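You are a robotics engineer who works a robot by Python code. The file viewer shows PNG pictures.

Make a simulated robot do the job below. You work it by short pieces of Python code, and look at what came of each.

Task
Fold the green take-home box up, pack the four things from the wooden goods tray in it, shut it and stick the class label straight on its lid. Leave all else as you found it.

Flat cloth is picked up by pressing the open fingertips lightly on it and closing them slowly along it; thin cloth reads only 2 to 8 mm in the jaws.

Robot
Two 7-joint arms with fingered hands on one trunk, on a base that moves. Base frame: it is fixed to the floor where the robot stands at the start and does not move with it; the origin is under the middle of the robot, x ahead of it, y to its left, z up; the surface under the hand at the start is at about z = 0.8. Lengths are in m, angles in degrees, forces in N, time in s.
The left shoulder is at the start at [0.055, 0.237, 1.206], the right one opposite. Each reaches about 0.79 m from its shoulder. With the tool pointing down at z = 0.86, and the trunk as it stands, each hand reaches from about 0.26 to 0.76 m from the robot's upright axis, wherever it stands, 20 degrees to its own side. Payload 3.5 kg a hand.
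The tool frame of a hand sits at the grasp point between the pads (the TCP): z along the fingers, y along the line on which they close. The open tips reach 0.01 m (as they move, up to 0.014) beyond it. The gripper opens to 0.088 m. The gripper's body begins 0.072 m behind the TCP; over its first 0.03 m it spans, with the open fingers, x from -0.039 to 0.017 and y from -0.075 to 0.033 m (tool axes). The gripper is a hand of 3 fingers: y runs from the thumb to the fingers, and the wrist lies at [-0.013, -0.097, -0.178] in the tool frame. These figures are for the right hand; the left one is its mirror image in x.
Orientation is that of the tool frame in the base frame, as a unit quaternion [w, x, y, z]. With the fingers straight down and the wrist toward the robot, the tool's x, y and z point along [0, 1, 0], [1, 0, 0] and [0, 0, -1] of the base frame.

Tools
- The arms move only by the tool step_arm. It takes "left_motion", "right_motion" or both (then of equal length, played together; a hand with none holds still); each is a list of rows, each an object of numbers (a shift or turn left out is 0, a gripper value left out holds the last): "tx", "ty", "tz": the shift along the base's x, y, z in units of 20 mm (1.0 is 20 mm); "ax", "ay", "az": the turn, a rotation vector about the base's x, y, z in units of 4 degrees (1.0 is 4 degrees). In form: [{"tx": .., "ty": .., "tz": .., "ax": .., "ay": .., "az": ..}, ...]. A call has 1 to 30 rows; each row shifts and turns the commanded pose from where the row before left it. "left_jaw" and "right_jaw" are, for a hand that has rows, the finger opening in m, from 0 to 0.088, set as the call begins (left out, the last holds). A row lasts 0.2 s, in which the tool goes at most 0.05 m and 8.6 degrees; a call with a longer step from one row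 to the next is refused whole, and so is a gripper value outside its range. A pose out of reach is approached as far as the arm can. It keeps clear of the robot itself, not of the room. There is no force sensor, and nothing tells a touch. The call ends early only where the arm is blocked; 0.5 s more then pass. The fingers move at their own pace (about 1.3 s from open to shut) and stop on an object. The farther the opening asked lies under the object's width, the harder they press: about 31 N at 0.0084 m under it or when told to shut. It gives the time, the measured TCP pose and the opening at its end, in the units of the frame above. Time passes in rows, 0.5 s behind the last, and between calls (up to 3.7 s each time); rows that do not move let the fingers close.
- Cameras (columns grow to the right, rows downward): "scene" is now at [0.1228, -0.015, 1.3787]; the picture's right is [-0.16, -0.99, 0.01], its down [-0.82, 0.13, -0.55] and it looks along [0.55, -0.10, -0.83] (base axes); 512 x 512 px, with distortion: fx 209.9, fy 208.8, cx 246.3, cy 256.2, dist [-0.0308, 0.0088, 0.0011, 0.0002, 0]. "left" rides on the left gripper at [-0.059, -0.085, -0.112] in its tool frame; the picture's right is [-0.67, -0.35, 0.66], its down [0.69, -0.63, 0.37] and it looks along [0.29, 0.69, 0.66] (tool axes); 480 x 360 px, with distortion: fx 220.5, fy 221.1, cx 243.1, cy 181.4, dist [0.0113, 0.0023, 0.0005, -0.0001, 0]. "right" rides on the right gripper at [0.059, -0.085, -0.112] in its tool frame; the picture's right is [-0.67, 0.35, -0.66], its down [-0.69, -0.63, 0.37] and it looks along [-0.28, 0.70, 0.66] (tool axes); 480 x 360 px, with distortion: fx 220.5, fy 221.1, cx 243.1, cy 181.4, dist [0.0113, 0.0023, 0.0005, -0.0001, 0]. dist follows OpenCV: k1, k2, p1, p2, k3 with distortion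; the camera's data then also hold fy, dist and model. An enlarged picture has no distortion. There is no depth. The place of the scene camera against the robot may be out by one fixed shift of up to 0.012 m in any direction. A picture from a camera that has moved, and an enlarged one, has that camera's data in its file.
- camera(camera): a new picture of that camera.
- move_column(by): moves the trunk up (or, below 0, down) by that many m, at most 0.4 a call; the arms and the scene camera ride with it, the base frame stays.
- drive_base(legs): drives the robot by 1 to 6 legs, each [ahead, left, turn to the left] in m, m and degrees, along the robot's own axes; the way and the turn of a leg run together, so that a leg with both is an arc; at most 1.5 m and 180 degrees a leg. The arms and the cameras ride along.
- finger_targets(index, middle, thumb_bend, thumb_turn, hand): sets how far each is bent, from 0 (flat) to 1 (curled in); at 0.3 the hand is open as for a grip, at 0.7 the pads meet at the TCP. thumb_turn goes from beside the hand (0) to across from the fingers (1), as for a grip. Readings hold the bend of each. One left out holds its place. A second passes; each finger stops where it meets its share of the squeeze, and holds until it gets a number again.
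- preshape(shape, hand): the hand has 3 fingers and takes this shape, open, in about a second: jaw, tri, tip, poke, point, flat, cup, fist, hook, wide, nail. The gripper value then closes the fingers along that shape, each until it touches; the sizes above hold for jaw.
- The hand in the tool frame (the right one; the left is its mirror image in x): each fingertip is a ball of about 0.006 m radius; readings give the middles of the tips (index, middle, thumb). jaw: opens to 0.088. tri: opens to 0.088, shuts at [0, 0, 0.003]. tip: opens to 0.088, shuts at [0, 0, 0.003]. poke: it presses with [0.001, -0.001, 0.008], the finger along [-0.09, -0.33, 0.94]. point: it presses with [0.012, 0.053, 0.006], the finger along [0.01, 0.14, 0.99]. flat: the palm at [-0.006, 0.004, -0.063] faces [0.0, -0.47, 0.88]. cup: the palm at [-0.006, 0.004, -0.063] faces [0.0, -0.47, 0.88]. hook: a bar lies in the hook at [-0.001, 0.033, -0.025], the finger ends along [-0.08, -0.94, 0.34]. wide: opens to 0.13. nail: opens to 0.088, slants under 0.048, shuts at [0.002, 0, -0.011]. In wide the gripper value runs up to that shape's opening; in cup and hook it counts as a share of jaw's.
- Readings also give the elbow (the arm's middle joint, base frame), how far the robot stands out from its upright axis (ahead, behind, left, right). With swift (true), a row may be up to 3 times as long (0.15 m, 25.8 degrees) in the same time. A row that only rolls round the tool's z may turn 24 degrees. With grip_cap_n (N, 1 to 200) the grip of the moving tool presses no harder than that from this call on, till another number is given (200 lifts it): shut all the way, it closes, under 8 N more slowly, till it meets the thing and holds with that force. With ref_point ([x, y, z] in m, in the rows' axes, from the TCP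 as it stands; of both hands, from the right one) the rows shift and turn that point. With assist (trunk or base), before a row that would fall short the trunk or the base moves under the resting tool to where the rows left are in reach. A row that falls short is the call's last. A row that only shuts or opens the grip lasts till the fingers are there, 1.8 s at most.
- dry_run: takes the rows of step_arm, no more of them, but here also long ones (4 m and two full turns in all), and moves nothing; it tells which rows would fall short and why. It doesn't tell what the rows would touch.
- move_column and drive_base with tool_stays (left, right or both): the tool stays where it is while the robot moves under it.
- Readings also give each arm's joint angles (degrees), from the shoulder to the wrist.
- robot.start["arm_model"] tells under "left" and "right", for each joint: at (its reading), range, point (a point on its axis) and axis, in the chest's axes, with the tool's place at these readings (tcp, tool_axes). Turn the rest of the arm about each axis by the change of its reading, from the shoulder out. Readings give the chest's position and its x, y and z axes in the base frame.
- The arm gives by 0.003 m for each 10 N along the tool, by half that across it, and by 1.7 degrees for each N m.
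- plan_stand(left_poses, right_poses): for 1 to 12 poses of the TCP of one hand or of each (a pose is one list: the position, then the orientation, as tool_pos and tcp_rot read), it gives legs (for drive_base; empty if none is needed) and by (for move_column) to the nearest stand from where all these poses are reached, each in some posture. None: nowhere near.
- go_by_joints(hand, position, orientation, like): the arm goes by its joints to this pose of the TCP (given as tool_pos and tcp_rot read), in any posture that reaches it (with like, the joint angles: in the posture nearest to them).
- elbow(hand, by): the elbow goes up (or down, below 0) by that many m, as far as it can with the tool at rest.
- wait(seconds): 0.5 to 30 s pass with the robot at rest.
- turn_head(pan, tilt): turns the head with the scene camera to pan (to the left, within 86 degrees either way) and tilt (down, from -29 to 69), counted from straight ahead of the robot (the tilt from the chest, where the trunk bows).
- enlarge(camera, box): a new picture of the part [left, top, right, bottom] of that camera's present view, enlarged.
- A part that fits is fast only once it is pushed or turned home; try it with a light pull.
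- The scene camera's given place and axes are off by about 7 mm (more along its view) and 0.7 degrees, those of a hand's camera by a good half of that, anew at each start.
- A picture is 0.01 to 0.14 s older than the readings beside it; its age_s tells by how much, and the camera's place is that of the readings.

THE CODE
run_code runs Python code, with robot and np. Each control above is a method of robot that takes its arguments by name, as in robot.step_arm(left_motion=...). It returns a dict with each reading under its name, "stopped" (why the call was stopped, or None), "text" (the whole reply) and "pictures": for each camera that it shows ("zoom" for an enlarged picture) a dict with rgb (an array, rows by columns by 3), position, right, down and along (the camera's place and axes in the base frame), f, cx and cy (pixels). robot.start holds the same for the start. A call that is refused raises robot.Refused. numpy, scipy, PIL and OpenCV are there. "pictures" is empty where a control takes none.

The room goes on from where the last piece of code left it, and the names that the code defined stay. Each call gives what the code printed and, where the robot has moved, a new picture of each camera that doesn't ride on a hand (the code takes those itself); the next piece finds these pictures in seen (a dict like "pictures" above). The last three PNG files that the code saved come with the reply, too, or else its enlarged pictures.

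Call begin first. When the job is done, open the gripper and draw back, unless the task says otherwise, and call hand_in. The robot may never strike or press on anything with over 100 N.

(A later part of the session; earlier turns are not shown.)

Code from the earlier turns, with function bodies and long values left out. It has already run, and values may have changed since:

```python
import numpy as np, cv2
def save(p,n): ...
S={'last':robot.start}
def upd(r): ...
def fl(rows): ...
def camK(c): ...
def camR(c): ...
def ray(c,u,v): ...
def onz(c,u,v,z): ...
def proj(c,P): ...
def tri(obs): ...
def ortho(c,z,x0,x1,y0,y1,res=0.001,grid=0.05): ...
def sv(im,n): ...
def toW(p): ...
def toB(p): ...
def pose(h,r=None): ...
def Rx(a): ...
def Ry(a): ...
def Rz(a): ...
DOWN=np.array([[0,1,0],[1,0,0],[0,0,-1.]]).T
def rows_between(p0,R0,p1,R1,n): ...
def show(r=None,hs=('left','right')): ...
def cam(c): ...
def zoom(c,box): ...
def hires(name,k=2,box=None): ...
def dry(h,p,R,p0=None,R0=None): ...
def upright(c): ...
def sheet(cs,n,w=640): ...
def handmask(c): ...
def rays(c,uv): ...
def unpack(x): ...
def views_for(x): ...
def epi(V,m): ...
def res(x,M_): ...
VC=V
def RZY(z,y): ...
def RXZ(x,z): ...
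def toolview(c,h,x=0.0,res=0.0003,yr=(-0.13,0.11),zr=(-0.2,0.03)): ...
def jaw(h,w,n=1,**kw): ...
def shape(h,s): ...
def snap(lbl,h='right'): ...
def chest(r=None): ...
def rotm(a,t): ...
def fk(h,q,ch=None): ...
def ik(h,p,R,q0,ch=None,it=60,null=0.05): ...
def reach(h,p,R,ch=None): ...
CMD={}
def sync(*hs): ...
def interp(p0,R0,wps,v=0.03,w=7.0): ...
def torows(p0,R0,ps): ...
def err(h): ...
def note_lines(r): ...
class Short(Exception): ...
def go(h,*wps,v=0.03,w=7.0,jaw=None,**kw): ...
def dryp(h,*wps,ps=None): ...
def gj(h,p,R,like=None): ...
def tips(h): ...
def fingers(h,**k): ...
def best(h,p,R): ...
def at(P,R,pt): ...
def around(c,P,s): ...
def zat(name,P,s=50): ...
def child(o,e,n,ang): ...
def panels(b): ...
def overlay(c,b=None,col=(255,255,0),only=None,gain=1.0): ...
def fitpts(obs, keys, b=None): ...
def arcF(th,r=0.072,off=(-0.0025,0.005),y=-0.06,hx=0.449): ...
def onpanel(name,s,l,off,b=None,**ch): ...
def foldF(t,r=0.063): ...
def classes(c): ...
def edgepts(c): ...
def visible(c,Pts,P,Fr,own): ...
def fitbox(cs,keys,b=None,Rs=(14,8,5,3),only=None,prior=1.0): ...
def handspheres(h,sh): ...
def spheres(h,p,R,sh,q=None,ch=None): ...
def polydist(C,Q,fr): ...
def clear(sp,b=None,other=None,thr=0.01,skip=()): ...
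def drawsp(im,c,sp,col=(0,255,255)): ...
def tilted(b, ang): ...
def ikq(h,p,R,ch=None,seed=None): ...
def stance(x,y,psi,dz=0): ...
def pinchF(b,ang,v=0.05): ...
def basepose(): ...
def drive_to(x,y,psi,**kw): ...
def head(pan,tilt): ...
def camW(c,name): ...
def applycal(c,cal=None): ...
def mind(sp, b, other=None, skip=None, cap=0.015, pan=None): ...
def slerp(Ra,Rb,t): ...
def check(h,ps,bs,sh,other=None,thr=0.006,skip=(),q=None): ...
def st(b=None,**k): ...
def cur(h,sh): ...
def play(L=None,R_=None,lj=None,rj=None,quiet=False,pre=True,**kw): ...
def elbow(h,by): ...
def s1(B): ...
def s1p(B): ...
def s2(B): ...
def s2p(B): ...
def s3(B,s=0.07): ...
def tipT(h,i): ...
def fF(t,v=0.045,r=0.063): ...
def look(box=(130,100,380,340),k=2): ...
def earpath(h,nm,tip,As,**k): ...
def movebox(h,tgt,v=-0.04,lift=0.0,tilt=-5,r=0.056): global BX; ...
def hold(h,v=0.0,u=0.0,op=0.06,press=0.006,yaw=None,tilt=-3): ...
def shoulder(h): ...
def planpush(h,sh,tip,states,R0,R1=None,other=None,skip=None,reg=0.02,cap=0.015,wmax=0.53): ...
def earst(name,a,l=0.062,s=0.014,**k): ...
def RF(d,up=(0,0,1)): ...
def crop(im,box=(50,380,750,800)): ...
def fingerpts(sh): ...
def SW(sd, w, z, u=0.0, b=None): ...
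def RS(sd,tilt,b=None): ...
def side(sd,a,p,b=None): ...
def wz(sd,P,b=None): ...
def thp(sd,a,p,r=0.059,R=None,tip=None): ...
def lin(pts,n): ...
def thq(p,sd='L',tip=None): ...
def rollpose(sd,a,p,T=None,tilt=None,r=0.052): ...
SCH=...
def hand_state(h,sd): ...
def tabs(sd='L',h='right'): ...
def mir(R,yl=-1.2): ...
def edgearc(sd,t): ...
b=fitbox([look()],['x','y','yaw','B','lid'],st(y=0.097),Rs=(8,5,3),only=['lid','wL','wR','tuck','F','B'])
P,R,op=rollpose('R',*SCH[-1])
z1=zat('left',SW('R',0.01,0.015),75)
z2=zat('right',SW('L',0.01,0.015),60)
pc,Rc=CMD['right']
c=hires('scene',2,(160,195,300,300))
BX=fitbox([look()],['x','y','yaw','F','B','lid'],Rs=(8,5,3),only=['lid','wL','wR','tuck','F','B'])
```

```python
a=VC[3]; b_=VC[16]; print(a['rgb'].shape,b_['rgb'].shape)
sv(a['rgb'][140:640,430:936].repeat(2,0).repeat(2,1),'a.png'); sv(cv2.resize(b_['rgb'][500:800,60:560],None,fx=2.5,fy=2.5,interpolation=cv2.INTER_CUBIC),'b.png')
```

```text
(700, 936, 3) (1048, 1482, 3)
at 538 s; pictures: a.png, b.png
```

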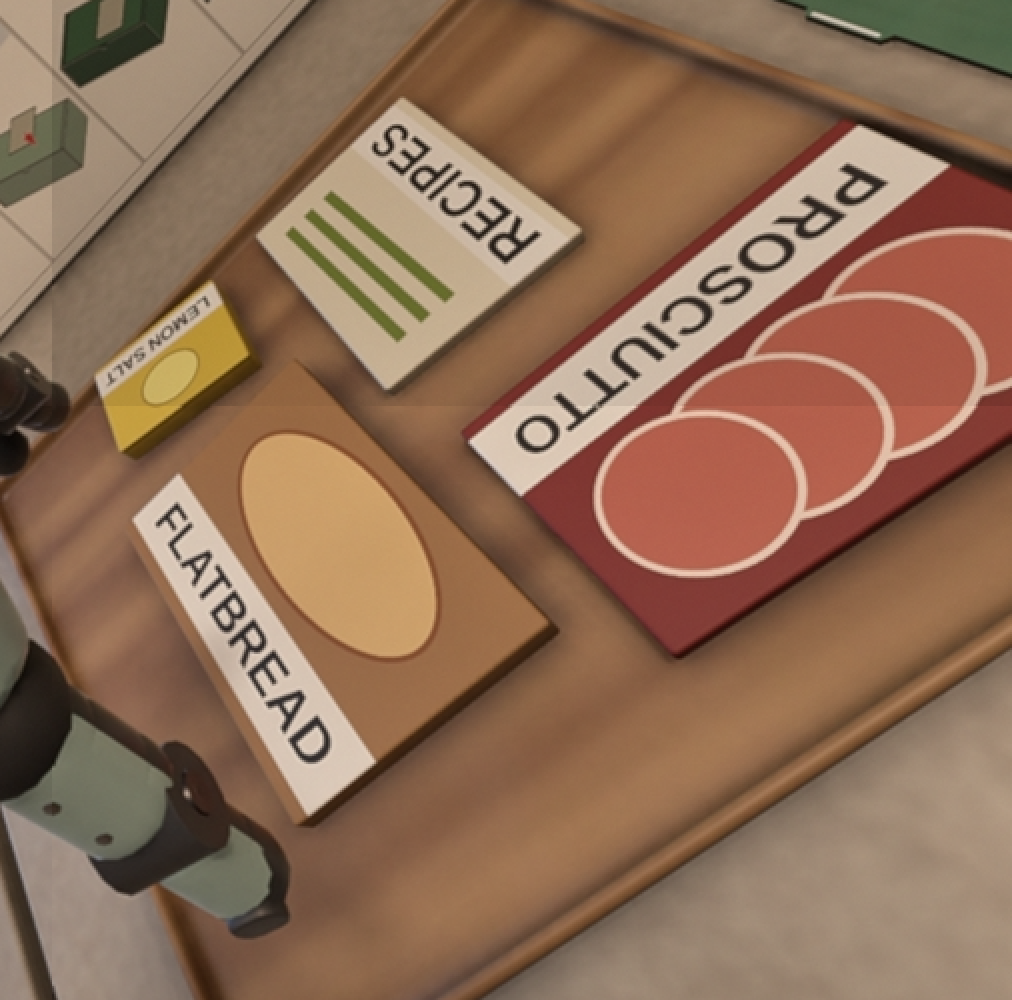

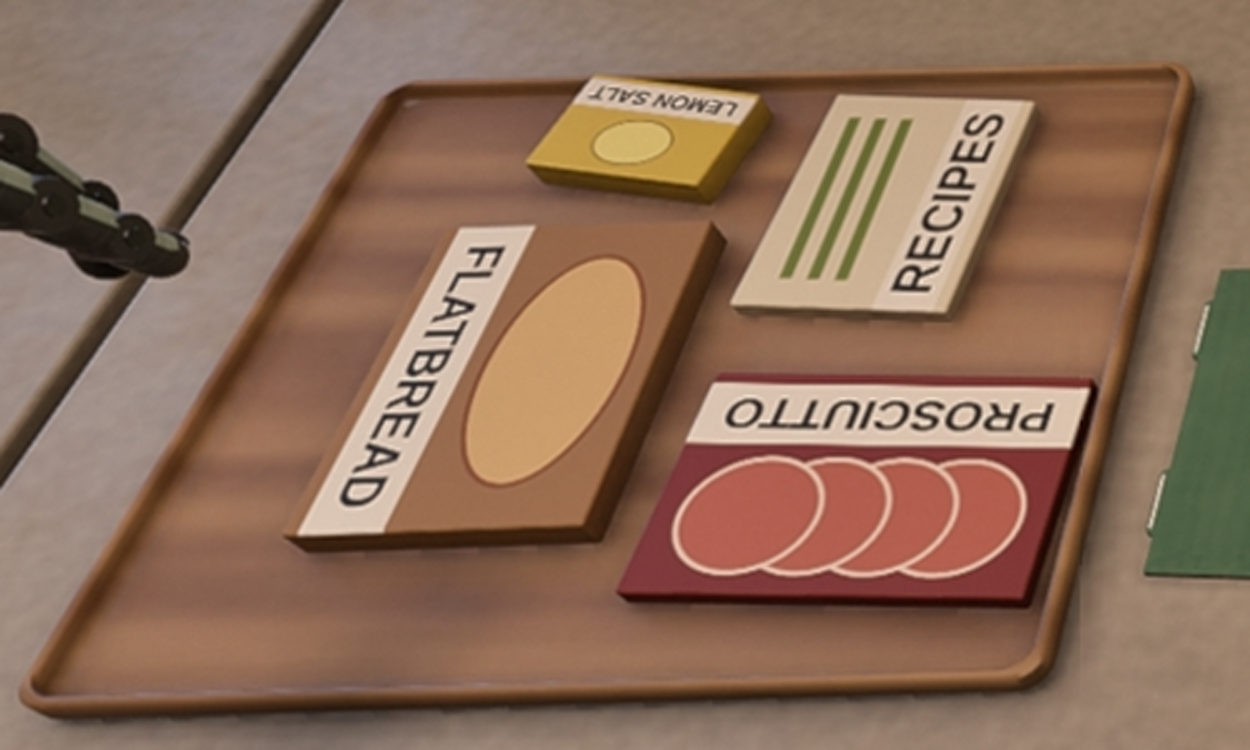

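```python
A=lambda u,v:(430+(u-.5)/2,140+(v-.5)/2); Bp=lambda u,v:(60+(u+.5)/2.5-.5,500+(v+.5)/2.5-.5)
G={'flat':[((128,528),(447,226)),((297,360),(712,222)),((553,622),(585,527)),((300,821),(285,536))],
   'rec':[((257,236),(836,95)),((402,97),(1035,101)),((581,230),(945,313)),((388,389),(731,304))],
   'salt':[((95,378),(592,75)),((214,281),(759,92)),((250,350),(697,188)),((121,449),(527,161))],
   'pro':[((464,434),(718,374)),((846,118),(1092,380)),(None,(1022,598)),((676,654),(617,593))]}
GD={}
for k_,v in G.items():
    Ps=[tri([(a,*A(*p)),(b_,*Bp(*q))])[0] for p,q in v if p]; z=np.mean([p[2] for p in Ps])
    C=np.array([onz(b_,*Bp(*q),z) for p,q in v]); 
    e1=(C[1]-C[0]+C[2]-C[3])/2; e2=(C[0]-C[3]+C[1]-C[2])/2
    yaw=(np.degrees(np.arctan2(e2[1],e2[0]))+np.degrees(np.arctan2(e1[1],e1[0]))+90)/2
    GD[k_]=dict(c=C.mean(0),lx=np.linalg.norm(e2),ly=np.linalg.norm(e1),yaw=yaw,C=C); print(k_,[round(p[2],4) for p in Ps],C.mean(0),'lx',round(np.linalg.norm(e2),4),'ly',round(np.linalg.norm(e1),4),'yaw',round(yaw,1))
# bottom corners
for k_,i,q in (('flat',2,(598,541)),('flat',1,(726,240)),('salt',2,(710,203)),('salt',1,(773,114)),('pro',2,(1027,607)),('pro',3,(628,601)),('rec',2,(952,320))):
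    o,d=ray(b_,*Bp(*q)); T=GD[k_]['C'][i]; t=((T-o)[:2]@d[:2])/(d[:2]@d[:2]); print(k_,'bottom z',(o+d*t)[2].round(4))
print('rim',tri([(a,*A(0,497)),(b_,*Bp(398,88))]))
```

```text
flat [0.8204, 0.8181, 0.8174, 0.8195] [0.535  0.5143 0.8188] lx 0.15 ly 0.1095 yaw 1.8
rec [0.8133, 0.8118, 0.8116, 0.8124] [0.6291 0.3974 0.8123] lx 0.1198 ly 0.0895 yaw -2.9
salt [0.8174, 0.8189, 0.8201, 0.8188] [0.665  0.5116 0.8188] lx 0.0548 ly 0.0795 yaw -8.7
pro [0.8135, 0.8133, 0.813] [0.4844 0.3631 0.8133] lx 0.0986 ly 0.1487 yaw -1.3
flat bottom z 0.8096
flat bottom z 0.8074
salt bottom z 0.809
salt bottom z 0.8055
pro bottom z 0.8072
pro bottom z 0.8067
rec bottom z 0.8071
rim (array([0.6937, 0.6351, 0.8122]), array([0.0024, 0.0024]))
at 538 s; pictures: none, as the robot has not moved
```

```python
go('right',([0.37,-0.36,1.0],Rz(45)@DOWN),quiet=True)
go('left',([0.42,0.30,1.0],Rz(-45)@DOWN),quiet=True)
drive_to(0.07,0.24,0); head(0,55); show()
shape('left','wide'); WT={}
for op in (0.13,0.12,0.11,0.10,0.09,0.08):
    r=jaw('left',op,n=2); WT[op]=np.array(r['left_fingertips']); print(op,r['left_opening'],r['left_fingertips'])
jaw('left',0.128)
c=hires('scene',2,(130,130,400,330)); sv(overlay(c),'a.png')
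```

```text
base [ 0.0709  0.238  -0.1   ] None []
left [0.4703 0.4818 1.0004] z [-0.003  0.001 -1.   ] y [ 0.71  -0.704 -0.002] open 0.0355 jaw elb [0.216 0.771 1.212] j [39.9, 88.8, -38.3, 130.1, 97.0, -56.2, 24.8]
right [ 0.4206 -0.1771  1.0017] z [-0.003 -0.003 -1.   ] y [ 0.704  0.71  -0.004] open 0.0485 jaw elb [ 0.12  -0.267  1.34 ] j [26.0, 121.5, -49.8, 117.9, 161.0, -35.3, -59.2]
t 546.0 stopped None chest [0.0693 0.2396 1.2   ]
0.13 0.1285 [[-0.0058, 0.0694, -0.0118], [0.0091, 0.0709, -0.0108], [0.0006, -0.07, -0.0126]]
0.12 0.1211 [[-0.0046, 0.0648, -0.0082], [0.0084, 0.066, -0.0074], [0.0, -0.0652, -0.0087]]
0.11 0.1097 [[-0.0052, 0.0598, -0.0042], [0.0092, 0.061, -0.0032], [0.0003, -0.0606, -0.0041]]
0.1 0.0994 [[-0.0052, 0.053, -0.0006], [0.0091, 0.0551, 0.0008], [-0.0002, -0.0533, -0.0011]]
0.09 0.0823 [[-0.0049, 0.0505, 0.0022], [0.0091, 0.0506, 0.0028], [0.0001, -0.0498, 0.0017]]
0.08 0.0792 [[-0.0059, 0.045, 0.0025], [0.0086, 0.046, 0.003], [-0.0001, -0.0466, 0.0022]]
at 554 s; pictures: scene, a.png
```

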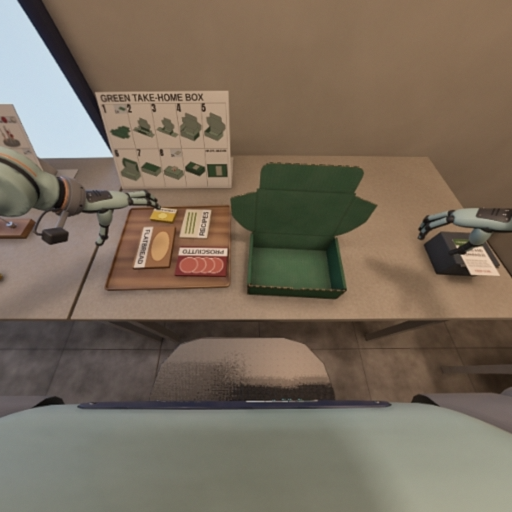

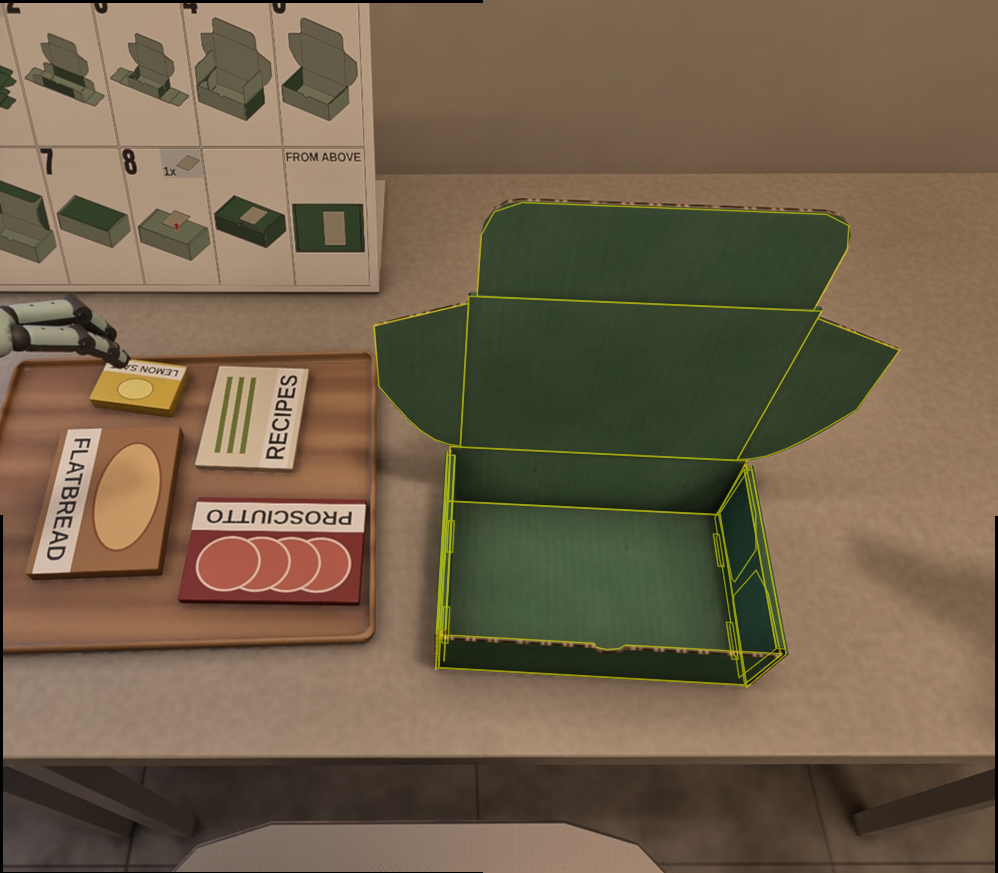

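```python
def tipz(w): ks=sorted(WT); return float(np.interp(w,ks,[WT[k_][:,2].mean() for k_ in ks]))
g=GD['flat']; Rg=Rz(g['yaw']-90)@DOWN; Pg=np.array([g['c'][0],g['c'][1],0.8132+tipz(0.1095)])
print(Pg,tipz(0.1095))
q=ikq('left',Pg+[0,0,0.08],Rg,None,[35,45,-25,80,105,-75,-25])[0]; print(q.round(0))
gj('left',Pg+[0,0,0.09],Rg,q)
go('left',(Pg+[0,0,0.02],Rg),jaw=0.123,v=0.02); print(tips('left'))
cl=hires('left',2); im=cl['rgb'].copy()
def drawpoly(im,c,C,col=(0,255,255)): cv2.polylines(im,[(proj(c,C)*16).astype(np.int32)],True,col,1,cv2.LINE_AA,4); return im
for k_ in GD: drawpoly(im,cl,GD[k_]['C'])
sv(im,'a.png')
```

```text
[0.535  0.5143 0.8095] -0.003656666666666666
[ 34.  53. -24.  87. 123. -97. -38.]
left gj err [ 1.0486  0.8032 -0.4433] [ 0.2754 -0.3079 -0.169 ] [] [35.2, 55.8, -25.5, 89.2, 124.3, -95.5, -37.0]
left at [0.5343 0.5143 0.8297] err mm [-0.7  0.   0.2] deg [-0.   0.1 -0.2] op 0.1227
[[0.5318 0.447  0.8386]
 [0.5454 0.4461 0.8378]
 [0.5321 0.5812 0.8398]]
at 558 s; pictures: scene, a.png
```

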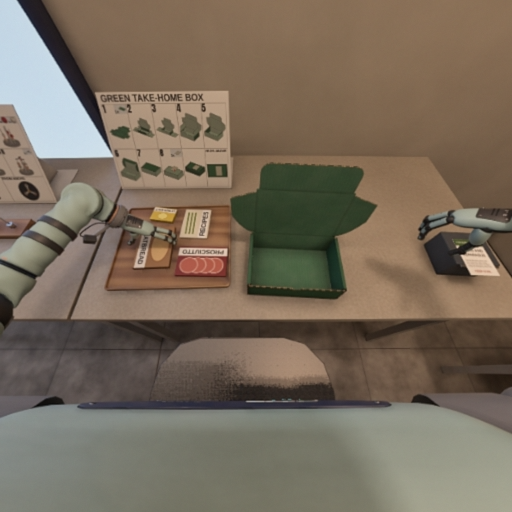

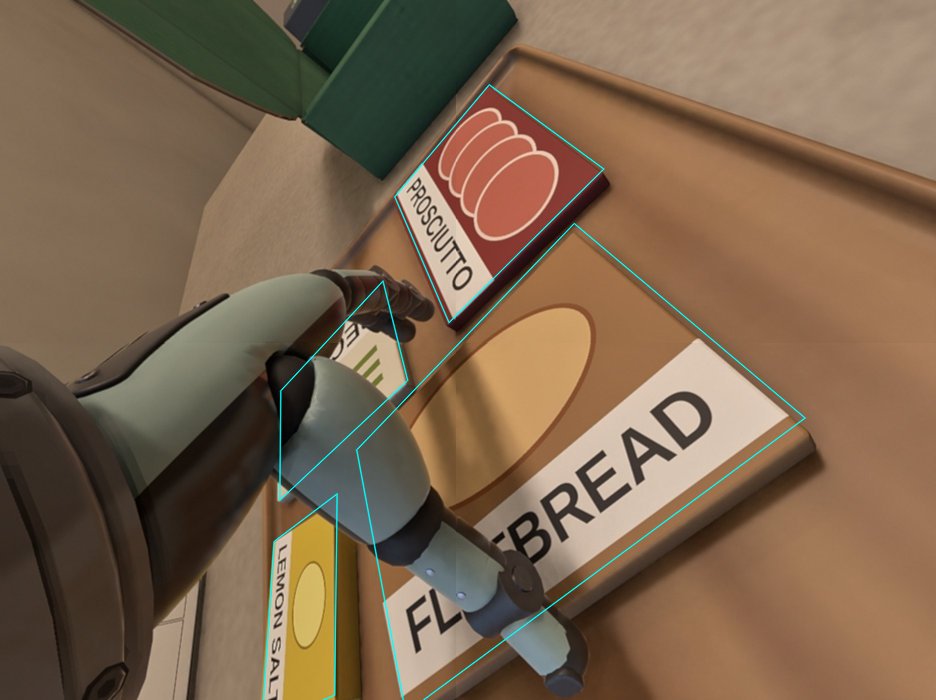

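```python
go('left',(Pg+[0,0.001,-0.0005],Rg),v=0.01); print(tips('left')[:,2])
r=jaw('left',0.09,n=2,grip_cap_n=15); print(r['left_opening'],tips('left'),err('left')[0])
go('left',(Pg+[0,0.001,0.04],Rg),v=0.008); print(S['last']['left_opening'])
cl=hires('left',2); save(cl,'a.png')
```

```text
left at [0.5343 0.516  0.8101] err mm [-0.7  0.7  1.1] deg [ 0.   0.  -0.2] op 0.1227
[0.819  0.8182 0.8202]
0.1061 [[0.532  0.4575 0.8147]
 [0.546  0.4577 0.8119]
 [0.5341 0.5768 0.8165]] [0.0007 0.0001 0.0024]
left at [0.5357 0.516  0.8507] err mm [0.7 0.7 1.2] deg [ 0.1  0.  -0.2] op 0.1034
0.1034
at 561 s; pictures: scene, a.png
```

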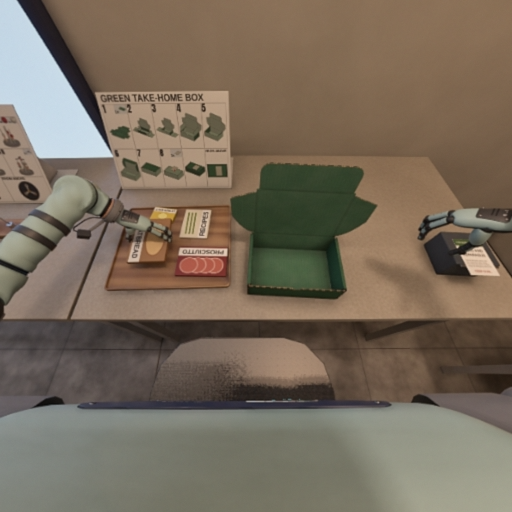

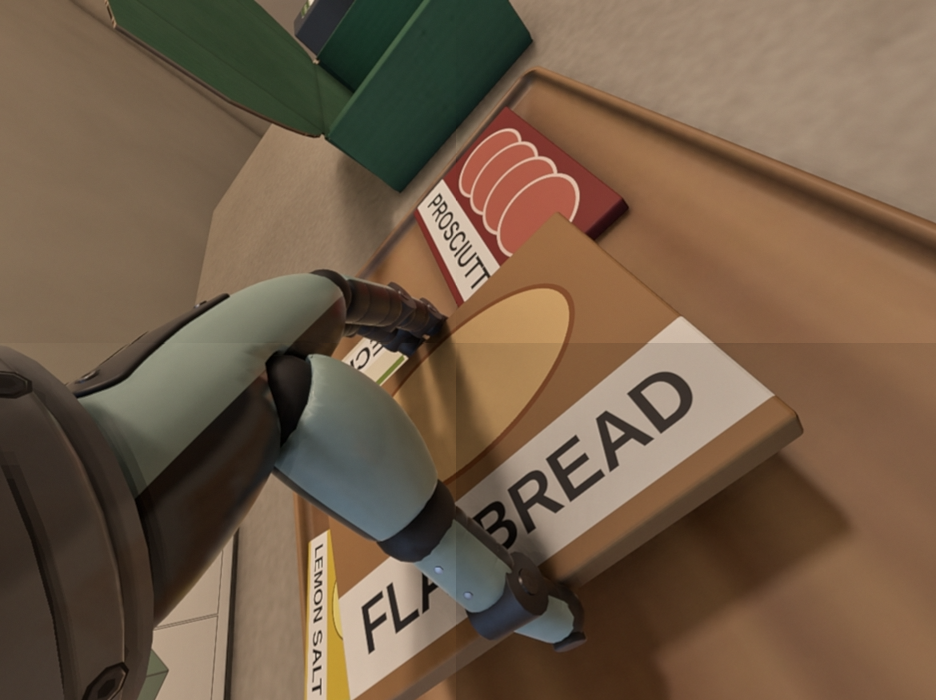

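```python
Rp=Rz(BX['yaw'])@DOWN; Pb=onpanel('base',0.0,0.0,0)
go('left',([0.50,0.49,0.90],Rz(-75)@DOWN),([0.455,0.40,0.915],Rp),([Pb[0],Pb[1],0.915],Rp),v=0.02,w=5); print(S['last']['left_opening'],tips('left')); show(hs=['left'])
c=hires('scene',2,(220,180,380,320)); cl=hires('left',2); sv(np.hstack([cv2.resize(overlay(c,gain=1.3),(700,610)),cv2.resize(overlay(cl,gain=1.3),(815,610))]),'a.png')
```

```text
left at [0.4525 0.0975 0.9148] err mm [ 1.4 -0.9 -0.2] deg [ 0.1  0.1 -0.3] op 0.102
0.102 [[0.5093 0.0884 0.9163]
 [0.5092 0.1021 0.9144]
 [0.3913 0.1017 0.9193]]
left [0.4525 0.0975 0.9148] z [-0.002  0.001 -1.   ] y [ 0.997 -0.072 -0.002] open 0.102 wide elb [0.338 0.392 1.007] j [54.8, -4.3, -60.4, 94.9, 55.9, -133.6, 123.2]
t 569.5 stopped None chest [0.0694 0.2371 1.2   ]
at 570 s; pictures: scene, a.png
```

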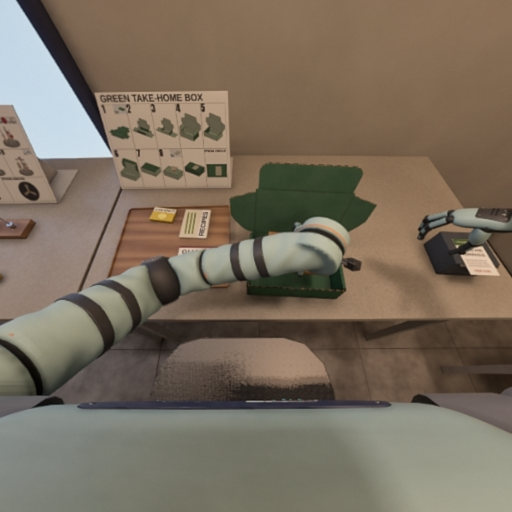

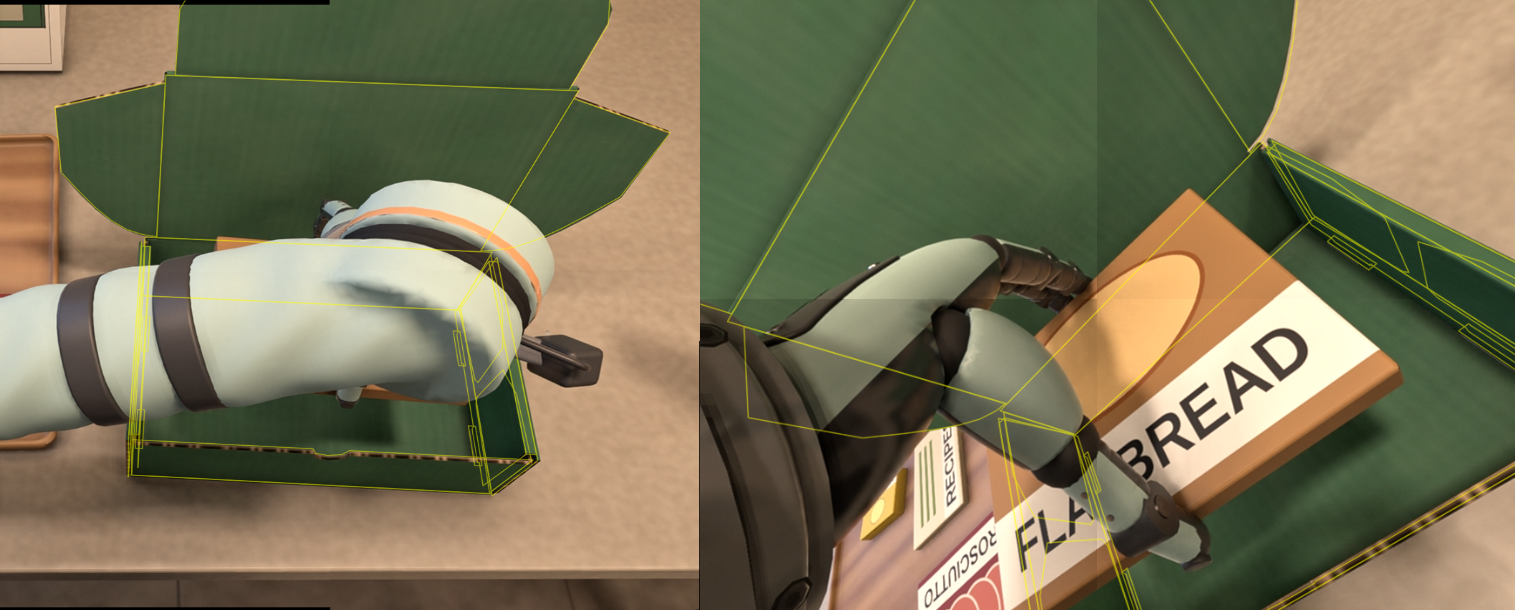

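```python
print(dryp('left',([Pb[0],Pb[1],0.808],Rp)))
go('left',([Pb[0],Pb[1],0.818],Rp),v=0.015); go('left',([Pb[0],Pb[1],0.8075],Rp),v=0.004); print(tips('left')[:,2])
jaw('left',0.117,n=2,grip_cap_n=200); print(S['last']['left_opening'])
go('left',([Pb[0],Pb[1],0.915],Rp),v=0.015)
cl=hires('left',2); save(cl,'a.png')
```

```text
every row is in reach
left at [0.4515 0.0971 0.8164] err mm [ 0.5 -1.3 -1.6] deg [ 0.1  0.1 -0.3] op 0.1019
left at [0.4508 0.0968 0.811 ] err mm [-0.2 -1.6  3.5] deg [-0.1 -0.3 -0.2] op 0.1016
[0.8131 0.811  0.815 ]
0.1174
left at [0.453  0.0979 0.9137] err mm [ 2.  -0.5 -1.3] deg [ 0.1  0.1 -0.2] op 0.1165
at 576 s; pictures: scene, a.png
```

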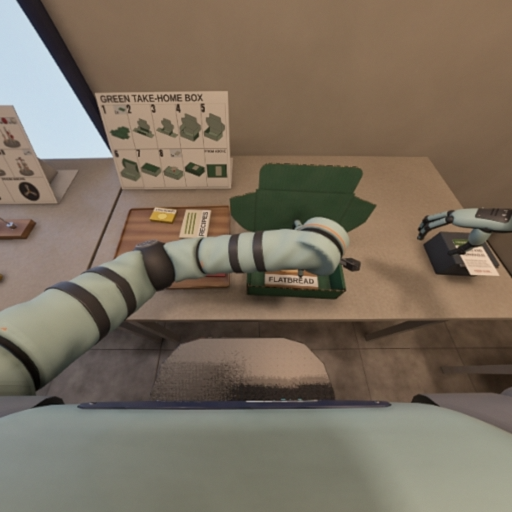

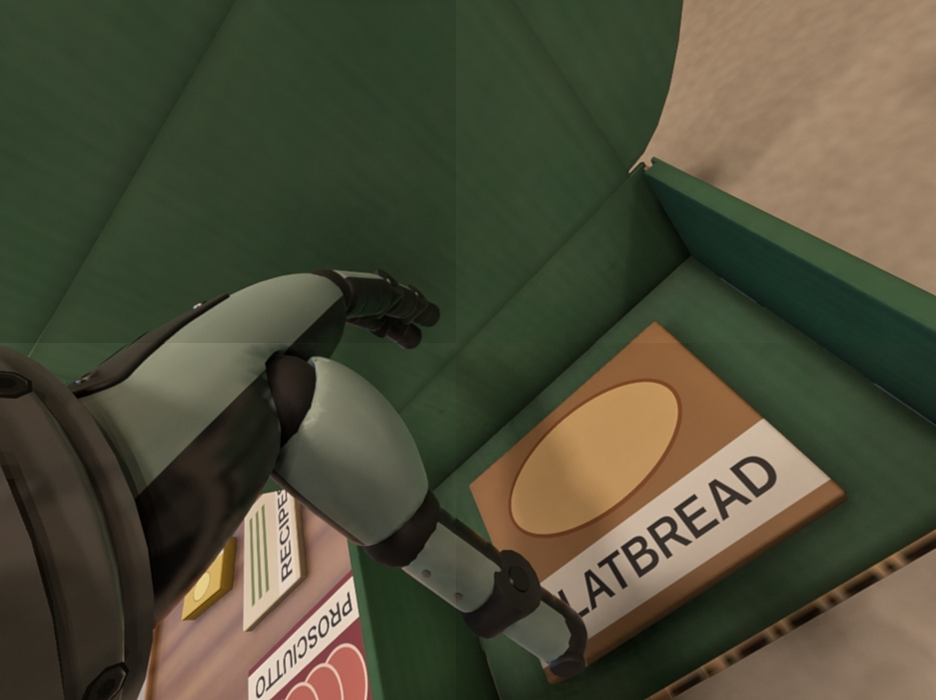

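```python
g=GD['pro']; Rg=Rz(g['yaw'])@Ry(1.2)@DOWN; print((Rg@[0,-0.055,0])[2])
Pg=np.array([g['c'][0],g['c'][1],0.8105])
go('left',([0.46,0.30,0.92],Rg),(Pg+[0,0,0.06],Rg),jaw=0.113); sync('left'); go('left',(Pg+[0,0,0.018],Rg),v=0.02); print(tips('left'))
cl=hires('left',2); im=cl['rgb'].copy()
for k_ in GD: drawpoly(im,cl,GD[k_]['C'])
sv(im,'a.png')
```

```text
0.0011518330935846326
left at [0.4861 0.3632 0.8707] err mm [1.8 0.2 0.2] deg [-0.2 -0.   0.2] op 0.1117
left at [0.4834 0.3623 0.8275] err mm [-1.  -0.8 -1. ] deg [ 0.1  0.1 -0.4] op 0.1117
[[0.5453 0.3548 0.8308]
 [0.5452 0.3695 0.8302]
 [0.4205 0.3645 0.8348]]
at 579 s; pictures: scene, a.png
```

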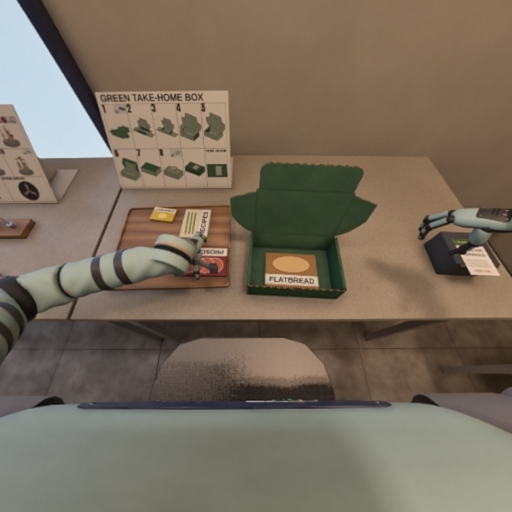

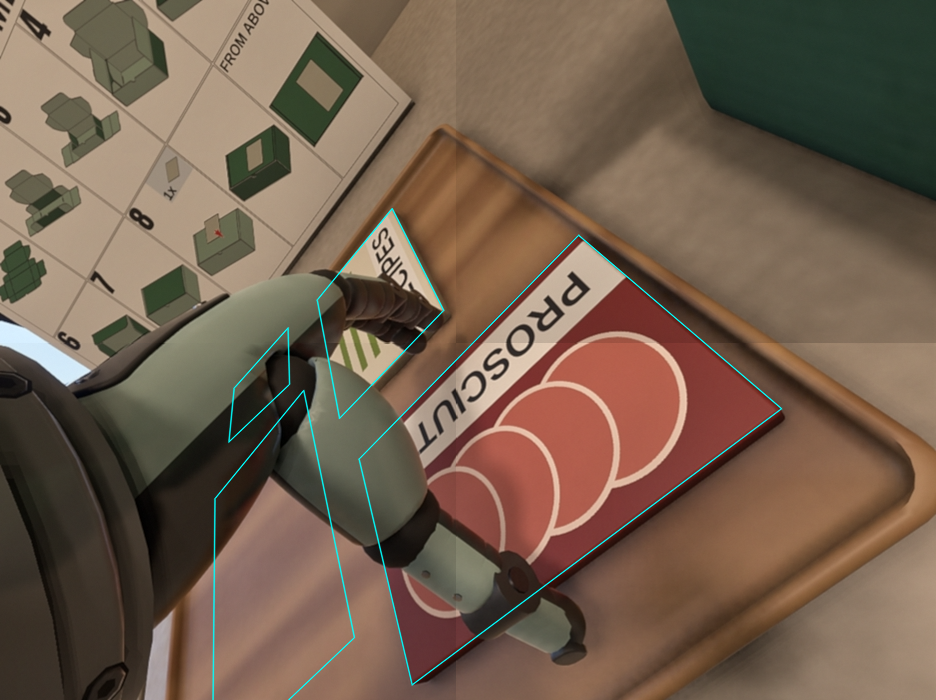

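```python
Rg=Rz(g['yaw'])@Ry(-0.9)@DOWN; Pg=np.array([g['c'][0],g['c'][1],0.8108])
go('left',(Pg+[0,0,0.008],Rg),v=0.01,quiet=True); go('left',(Pg,Rg),v=0.005); print(tips('left'))
r=jaw('left',0.08,n=2,grip_cap_n=14); print(r['left_opening'],tips('left'),err('left')[0])
go('left',(Pg+[0,0,0.035],Rg),v=0.006); print(S['last']['left_opening'])
cl=hires('left',2); save(cl,'a.png')
```

```text
left at [0.4814 0.3617 0.8116] err mm [-3.  -1.4  0.8] deg [ 0.2  0.3 -0.4] op 0.1117
[[0.5431 0.3542 0.817 ]
 [0.5431 0.3688 0.8163]
 [0.4183 0.3639 0.8168]]
0.0903 [[0.5369 0.3559 0.8128]
 [0.5373 0.371  0.8109]
 [0.4272 0.3649 0.8124]] [-0.0002 -0.0002  0.0014]
left at [0.4837 0.362  0.8458] err mm [-0.7 -1.1  0. ] deg [ 0.1 -0.1 -0.4] op 0.0809
0.0809
at 584 s; pictures: scene, a.png
```

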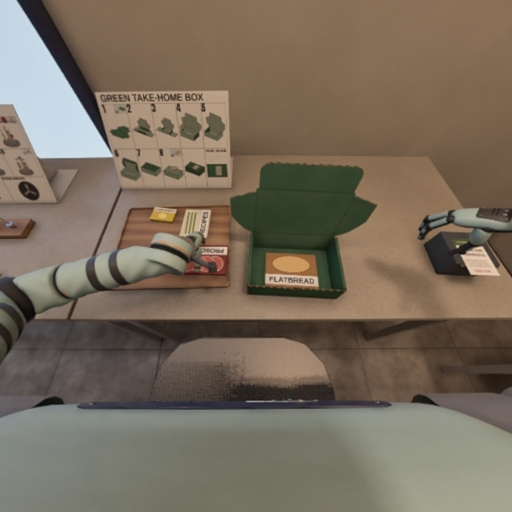

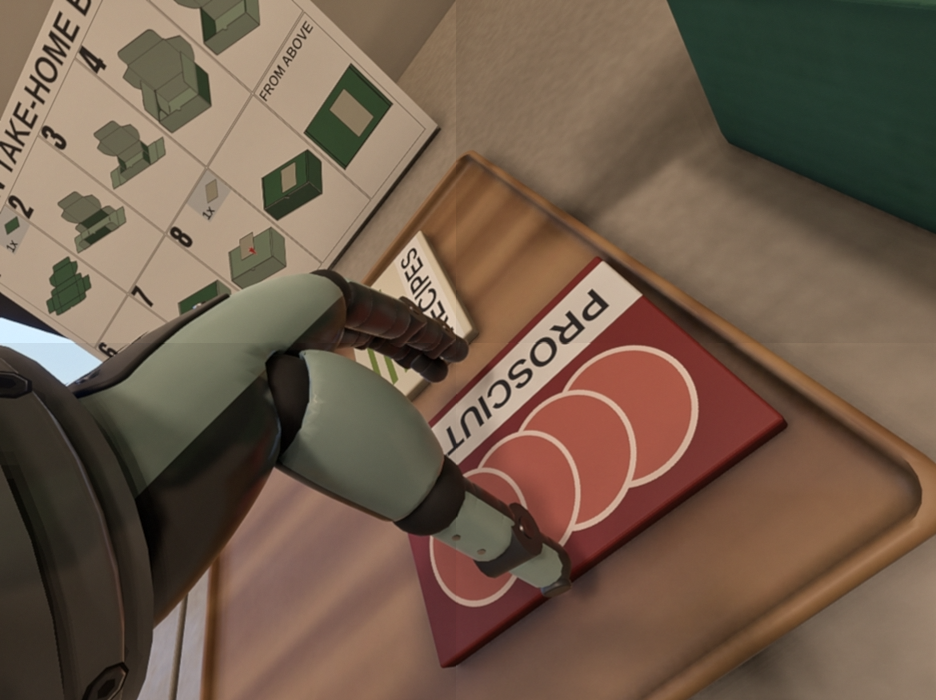

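```python
im=ortho(cl,0.813,0.40,0.58,0.26,0.47,0.0004,0.02); 
jaw('left',0.112,n=2,grip_cap_n=200)
c=hires('scene',2,(120,190,250,300)); im2=ortho(c,0.813,0.40,0.58,0.26,0.47,0.0004,0.02)
sv(np.hstack([im,im2]),'a.png')
```

```text
at 585 s; pictures: scene, a.png
```

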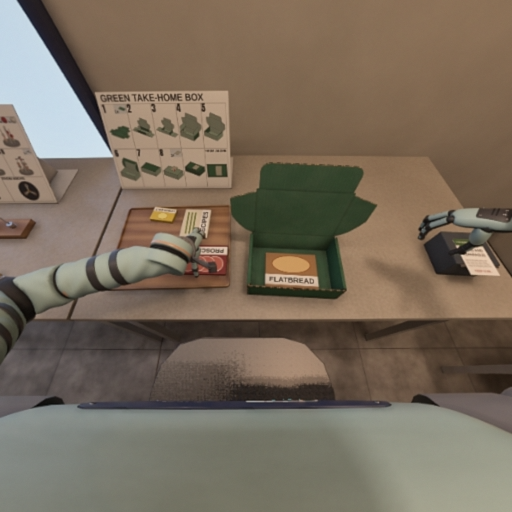

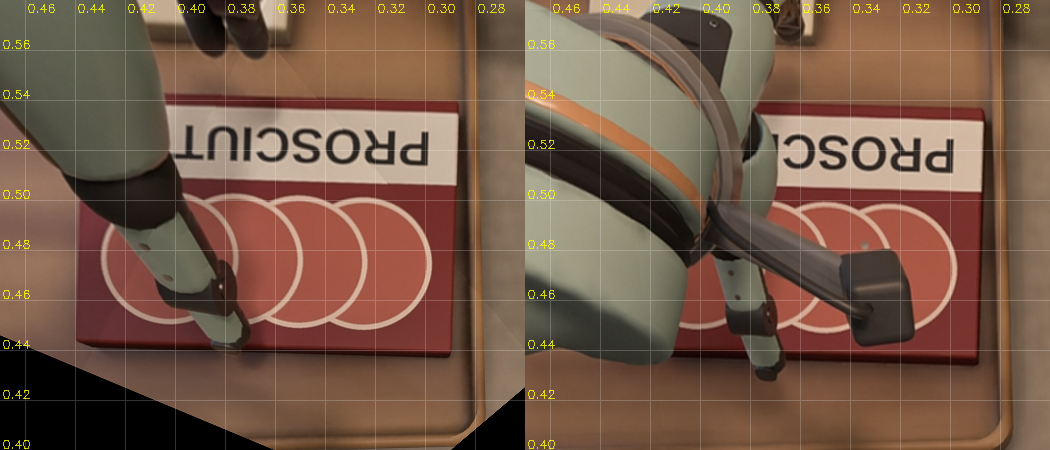

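```python
Rg=Rz(-1.5)@Ry(-0.9)@DOWN; Pg=np.array([0.489,0.3635,0.809])
go('left',(Pg+[0,0,0.008],Rg),v=0.015,quiet=True); go('left',(Pg,Rg),v=0.005); print(tips('left'))
r=jaw('left',0.085,n=3,grip_cap_n=5); print(r['left_opening'],tips('left'),err('left')[0])
i1=zat('left',tips('left')[2],70)
r=go('left',(Pg+[0,0,0.013],Rg),v=0.007); print(r['left_opening'],tips('left'))
i2=zat('left',tips('left')[2],70)
sv(sheet([i1,i2],2,480),'a.png')
```

```text
left at [0.4889 0.3622 0.808 ] err mm [-0.1 -1.3 -1. ] deg [ 0.3  0.1 -0.2] op 0.113
[[0.5498 0.3543 0.8136]
 [0.5507 0.3699 0.8134]
 [0.4275 0.3646 0.8124]]
0.091 [[0.5433 0.3552 0.8127]
 [0.5436 0.3691 0.8099]
 [0.4334 0.3626 0.8105]] [-0.0005 -0.0019  0.0021]
left at [0.4875 0.362  0.8213] err mm [-1.5 -1.5 -0.7] deg [ 0.1 -0.1 -0.2] op 0.0899
0.0899 [[0.5325 0.3547 0.818 ]
 [0.5395 0.3693 0.8193]
 [0.4399 0.3625 0.8177]]
at 588 s; pictures: scene, a.png
```

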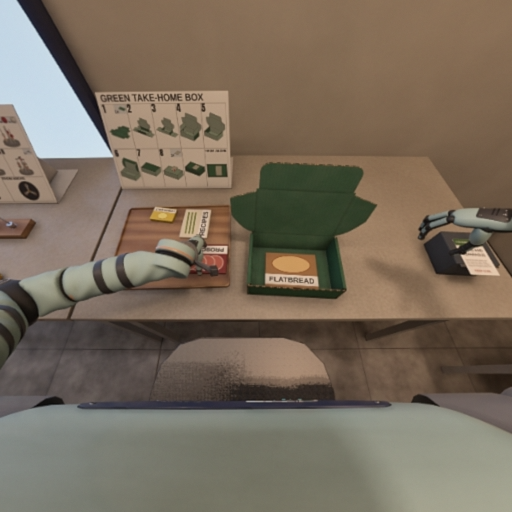

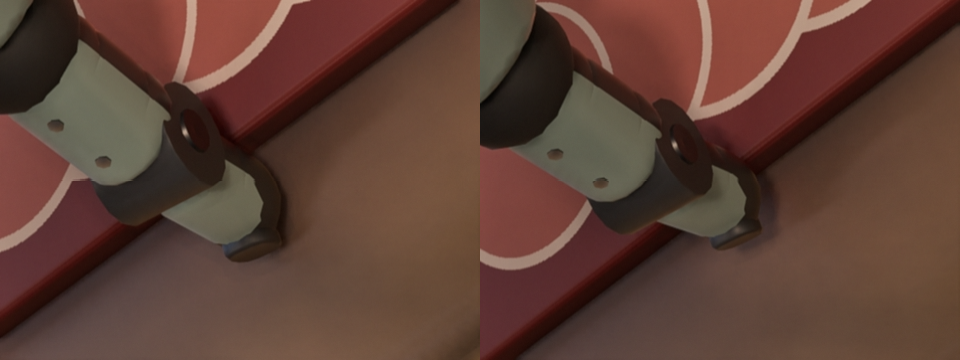

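```python
jaw('left',0.112,grip_cap_n=200)
go('left',(Pg+[0,0,0.10],Rg),quiet=True)
cp=cam('scene')['position']; p=np.array([0.45,0.30,1.05]); Rv=RXZ(p-cp,[0.2,-1,0.2])
print(dryp('left',([0.45,0.38,1.0],slerp(Rg,Rv,0.5)),(p,Rv)))
go('left',([0.45,0.38,1.0],slerp(Rg,Rv,0.5)),(p,Rv))
def snapL(lbl):
    c0=cam('scene'); c=zoom('scene',around(c0,CMD['left'][0]+CMD['left'][1]@[0,0.01,-0.03],55)); im=toolview(c,'left',res=0.00035,yr=(-0.08,0.10),zr=(-0.08,0.02)); r=S['last']
    cv2.putText(im,lbl,(150,40),0,0.6,(255,255,255),2); print(lbl,r['left_opening'],r['left_bend'],r['left_fingertips']); return im
ims=[]
jaw('left',0.099,n=2); ims.append(snapL('wide .099'))
shape('left','nail')
for op,b_ in ((0.072,0.16),(0.064,0.12),(0.056,0.08)):
    shape('left','nail'); jaw('left',op,n=2); fingers('left',index=b_,middle=b_); upd(robot.wait(seconds=1.0)); ims.append(snapL('nail %.3f f %.2f'%(op,b_)))
sv(np.vstack([np.hstack(ims[:2]),np.hstack(ims[2:])]),'a.png')
```

```text
every row is in reach
left at [0.4486 0.2992 1.0484] err mm [-1.4 -0.8 -1.6] deg [ 0.2 -0.1  0.4] op 0.1126
wide .099 0.0984 [0.27, 0.26, 0.08, 0.98] [[-0.005, 0.0543, -0.001], [0.0085, 0.0564, 0.0016], [0.0001, -0.055, -0.0019]]
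nail 0.072 f 0.16 0.0944 [0.16, 0.26, 0.36, 0.98] [[-0.0073, 0.0648, -0.0062], [0.0094, 0.0562, -0.0011], [-0.0001, -0.0428, 0.0023]]
nail 0.064 f 0.12 0.0907 [0.13, 0.23, 0.38, 1.0] [[-0.0078, 0.069, -0.0101], [0.0086, 0.0606, -0.0019], [0.0017, -0.0356, -0.0044]]
nail 0.056 f 0.08 0.0942 [0.08, 0.22, 0.18, 1.0] [[-0.0081, 0.0739, -0.0131], [0.0093, 0.0629, -0.0029], [0.0002, -0.0351, -0.007]]
at 613 s; pictures: scene, a.png
```

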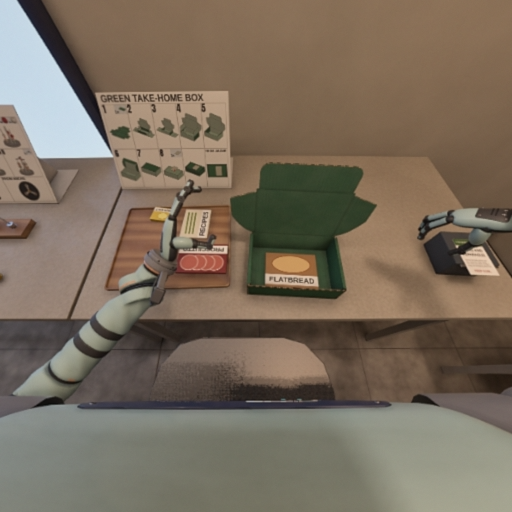

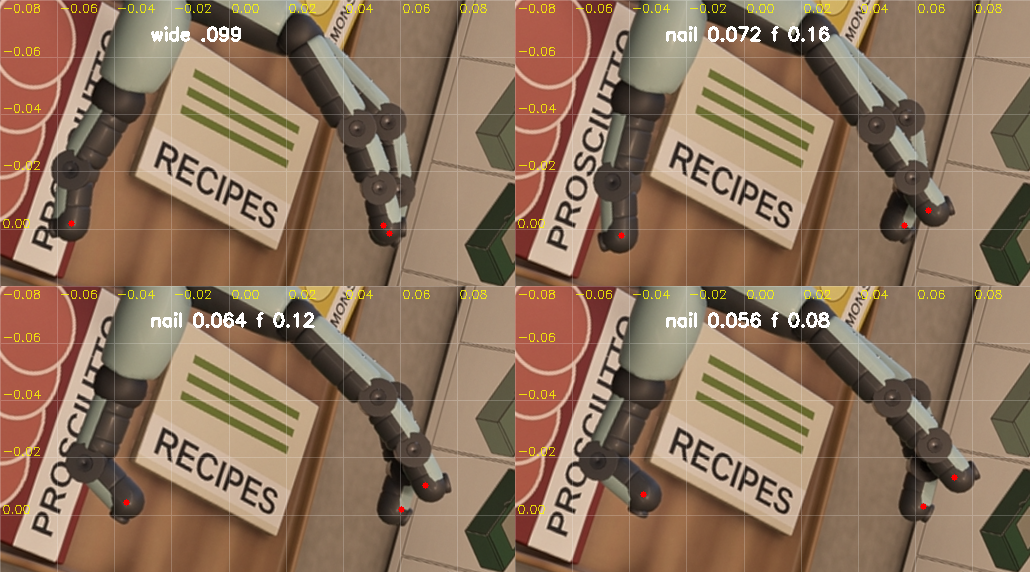

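```python
shape('left','wide'); jaw('left',0.099,n=3); T99=np.array(S['last']['left_fingertips']); print(T99); jaw('left',0.114,n=2)
def levelR(T,yaw):
    n=np.cross(T[1]-T[0],T[2]-T[0]); n/=np.linalg.norm(n); n*=np.sign(n[2]); 
    y=(T[0]+T[1])/2-T[2]; y0=np.array([0,1.,0]); y0-=n*(y0@n); y0/=np.linalg.norm(y0); Bm=np.stack([np.cross(y0,n),y0,n],1)
    return Rz(yaw)@DOWN@Bm.T, ((T[0]+T[1])/2+T[2])/2
Tm=(T99+np.array([[-0.005,0.0543,-0.001],[0.0085,0.0564,0.0016],[0.0001,-0.055,-0.0019]])+WT[0.10])/3
Rg,ctr=levelR(Tm,-1.5); print(Rg,ctr,(Tm@Rg.T)[:,2])
go('left',([0.45,0.38,1.0],slerp(Rg,Rv,0.5)),([0.47,0.42,0.93],Rg)); sync('left')
cl=hires('left',2); sv(ortho(cl,0.8125,0.40,0.58,0.26,0.47,0.0004,0.02),'a.png')
```

```text
[[-0.0054  0.0547 -0.0003]
 [ 0.0089  0.0548  0.0001]
 [ 0.0005 -0.0557 -0.0016]]
[[ 0.0247  0.9996  0.0159]
 [ 0.9944 -0.0262  0.1022]
 [ 0.1026  0.0133 -0.9946]] [ 0.001   0.     -0.0007] [0.0008 0.0008 0.0008]
DRY left hand would fall short: row 8, 10 (row 8: joint 4 at its end (1 is at the shoulder); short by 0.003 m and 2.0 degrees; another posture of the arm reaches the last pose; with assist the robot looks for a place from which the rows are in reach)
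Traceback (most recent call last):
  File "code112", line 9, in <module>
    go('left',([0.45,0.38,1.0],slerp(Rg,Rv,0.5)),([0.47,0.42,0.93],Rg)); sync('left')
    ~~^^^^^^^^^^^^^^^^^^^^^^^^^^^^^^^^^^^^^^^^^^^^^^^^^^^^^^^^^^^^^^^^^
  File "code22", line 71, in go
    return play(L=ps,lj=jaw,**kw) if h=='left' else play(R_=ps,rj=jaw,**kw)
           ~~~~^^^^^^^^^^^^^^^^^^
  File "code47", line 8, in play
    if 'every row' not in t: print('DRY',t); raise Short()
                                             ^^^^^^^^^^^^^
Short
at 617 s; pictures: scene
```

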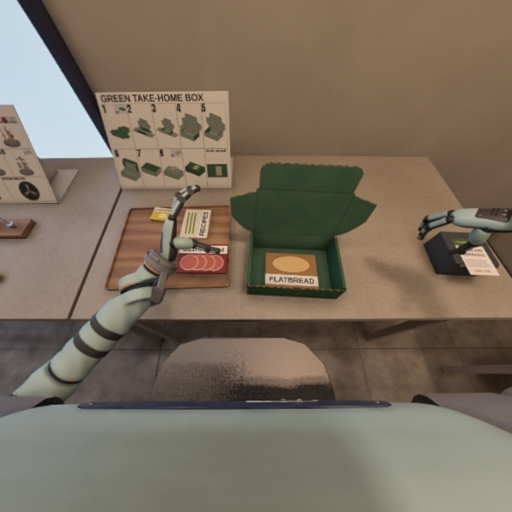

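```python
go('left',([0.49,0.36,1.04],Rv),([0.52,0.42,0.99],slerp(Rg,Rv,0.5)),([0.50,0.42,0.92],Rg)); sync('left'); show(hs=['left'])
cl=hires('left',2); sv(ortho(cl,0.8125,0.40,0.58,0.26,0.47,0.0004,0.02),'a.png')
```

```text
left at [0.5011 0.4206 0.919 ] err mm [ 1.1  0.6 -1. ] deg [ 0.1 -0.  -0.3] op 0.1144
left [0.5011 0.4206 0.919 ] z [ 0.017  0.104 -0.994] y [ 0.999 -0.031  0.014] open 0.1144 wide elb [0.276 0.673 1.029] j [35.3, 47.6, -41.2, 129.3, 61.1, -116.2, 97.3]
t 620.8 stopped None chest [0.0695 0.2387 1.1997]
at 621 s; pictures: scene, a.png
```

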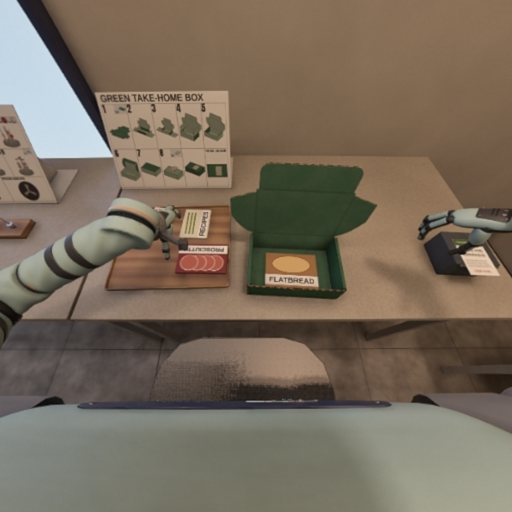

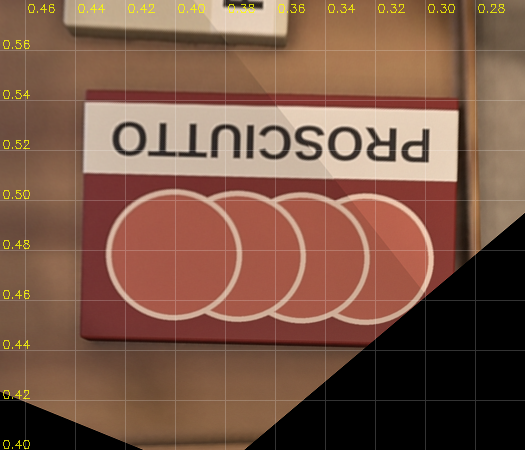

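```python
Pc=np.array([0.4915,0.362,0.8085]); Pg=Pc-Rg@ctr
go('left',(Pg+[0,0,0.02],Rg),v=0.025,jaw=0.112,quiet=True); sync('left'); go('left',(Pg,Rg),v=0.006); print(tips('left'))
r=jaw('left',0.085,n=3,grip_cap_n=8); print(r['left_opening'],tips('left'),err('left')[0])
i1=zat('left',tips('left')[0],70)
r=go('left',(Pg+[0,0,0.014],Rg),v=0.007); print(r['left_opening'],tips('left'))
i2=zat('left',tips('left')[0],70); i3=zat('left',tips('left')[2],70)
sv(np.clip(sheet([i1,i2,i3],3,480)*1.4,0,255).astype(np.uint8),'a.png')
```

```text
left at [0.4895 0.3617 0.8081] err mm [-1.9  0.6  0.4] deg [-0.1  0.3  0.2] op 0.1125
[[0.5504 0.3545 0.8129]
 [0.5524 0.3694 0.8132]
 [0.428  0.3625 0.8139]]
0.0954 [[0.546  0.3556 0.8106]
 [0.5465 0.371  0.8114]
 [0.4378 0.3625 0.8101]] [-0.0002  0.0012  0.0024]
left at [0.4908 0.3621 0.8227] err mm [-0.7  1.   1. ] deg [-0.2  0.3 -0.4] op 0.0953
0.0953 [[0.5455 0.355  0.823 ]
 [0.546  0.3694 0.8224]
 [0.4364 0.3644 0.8218]]
at 625 s; pictures: scene, a.png
```

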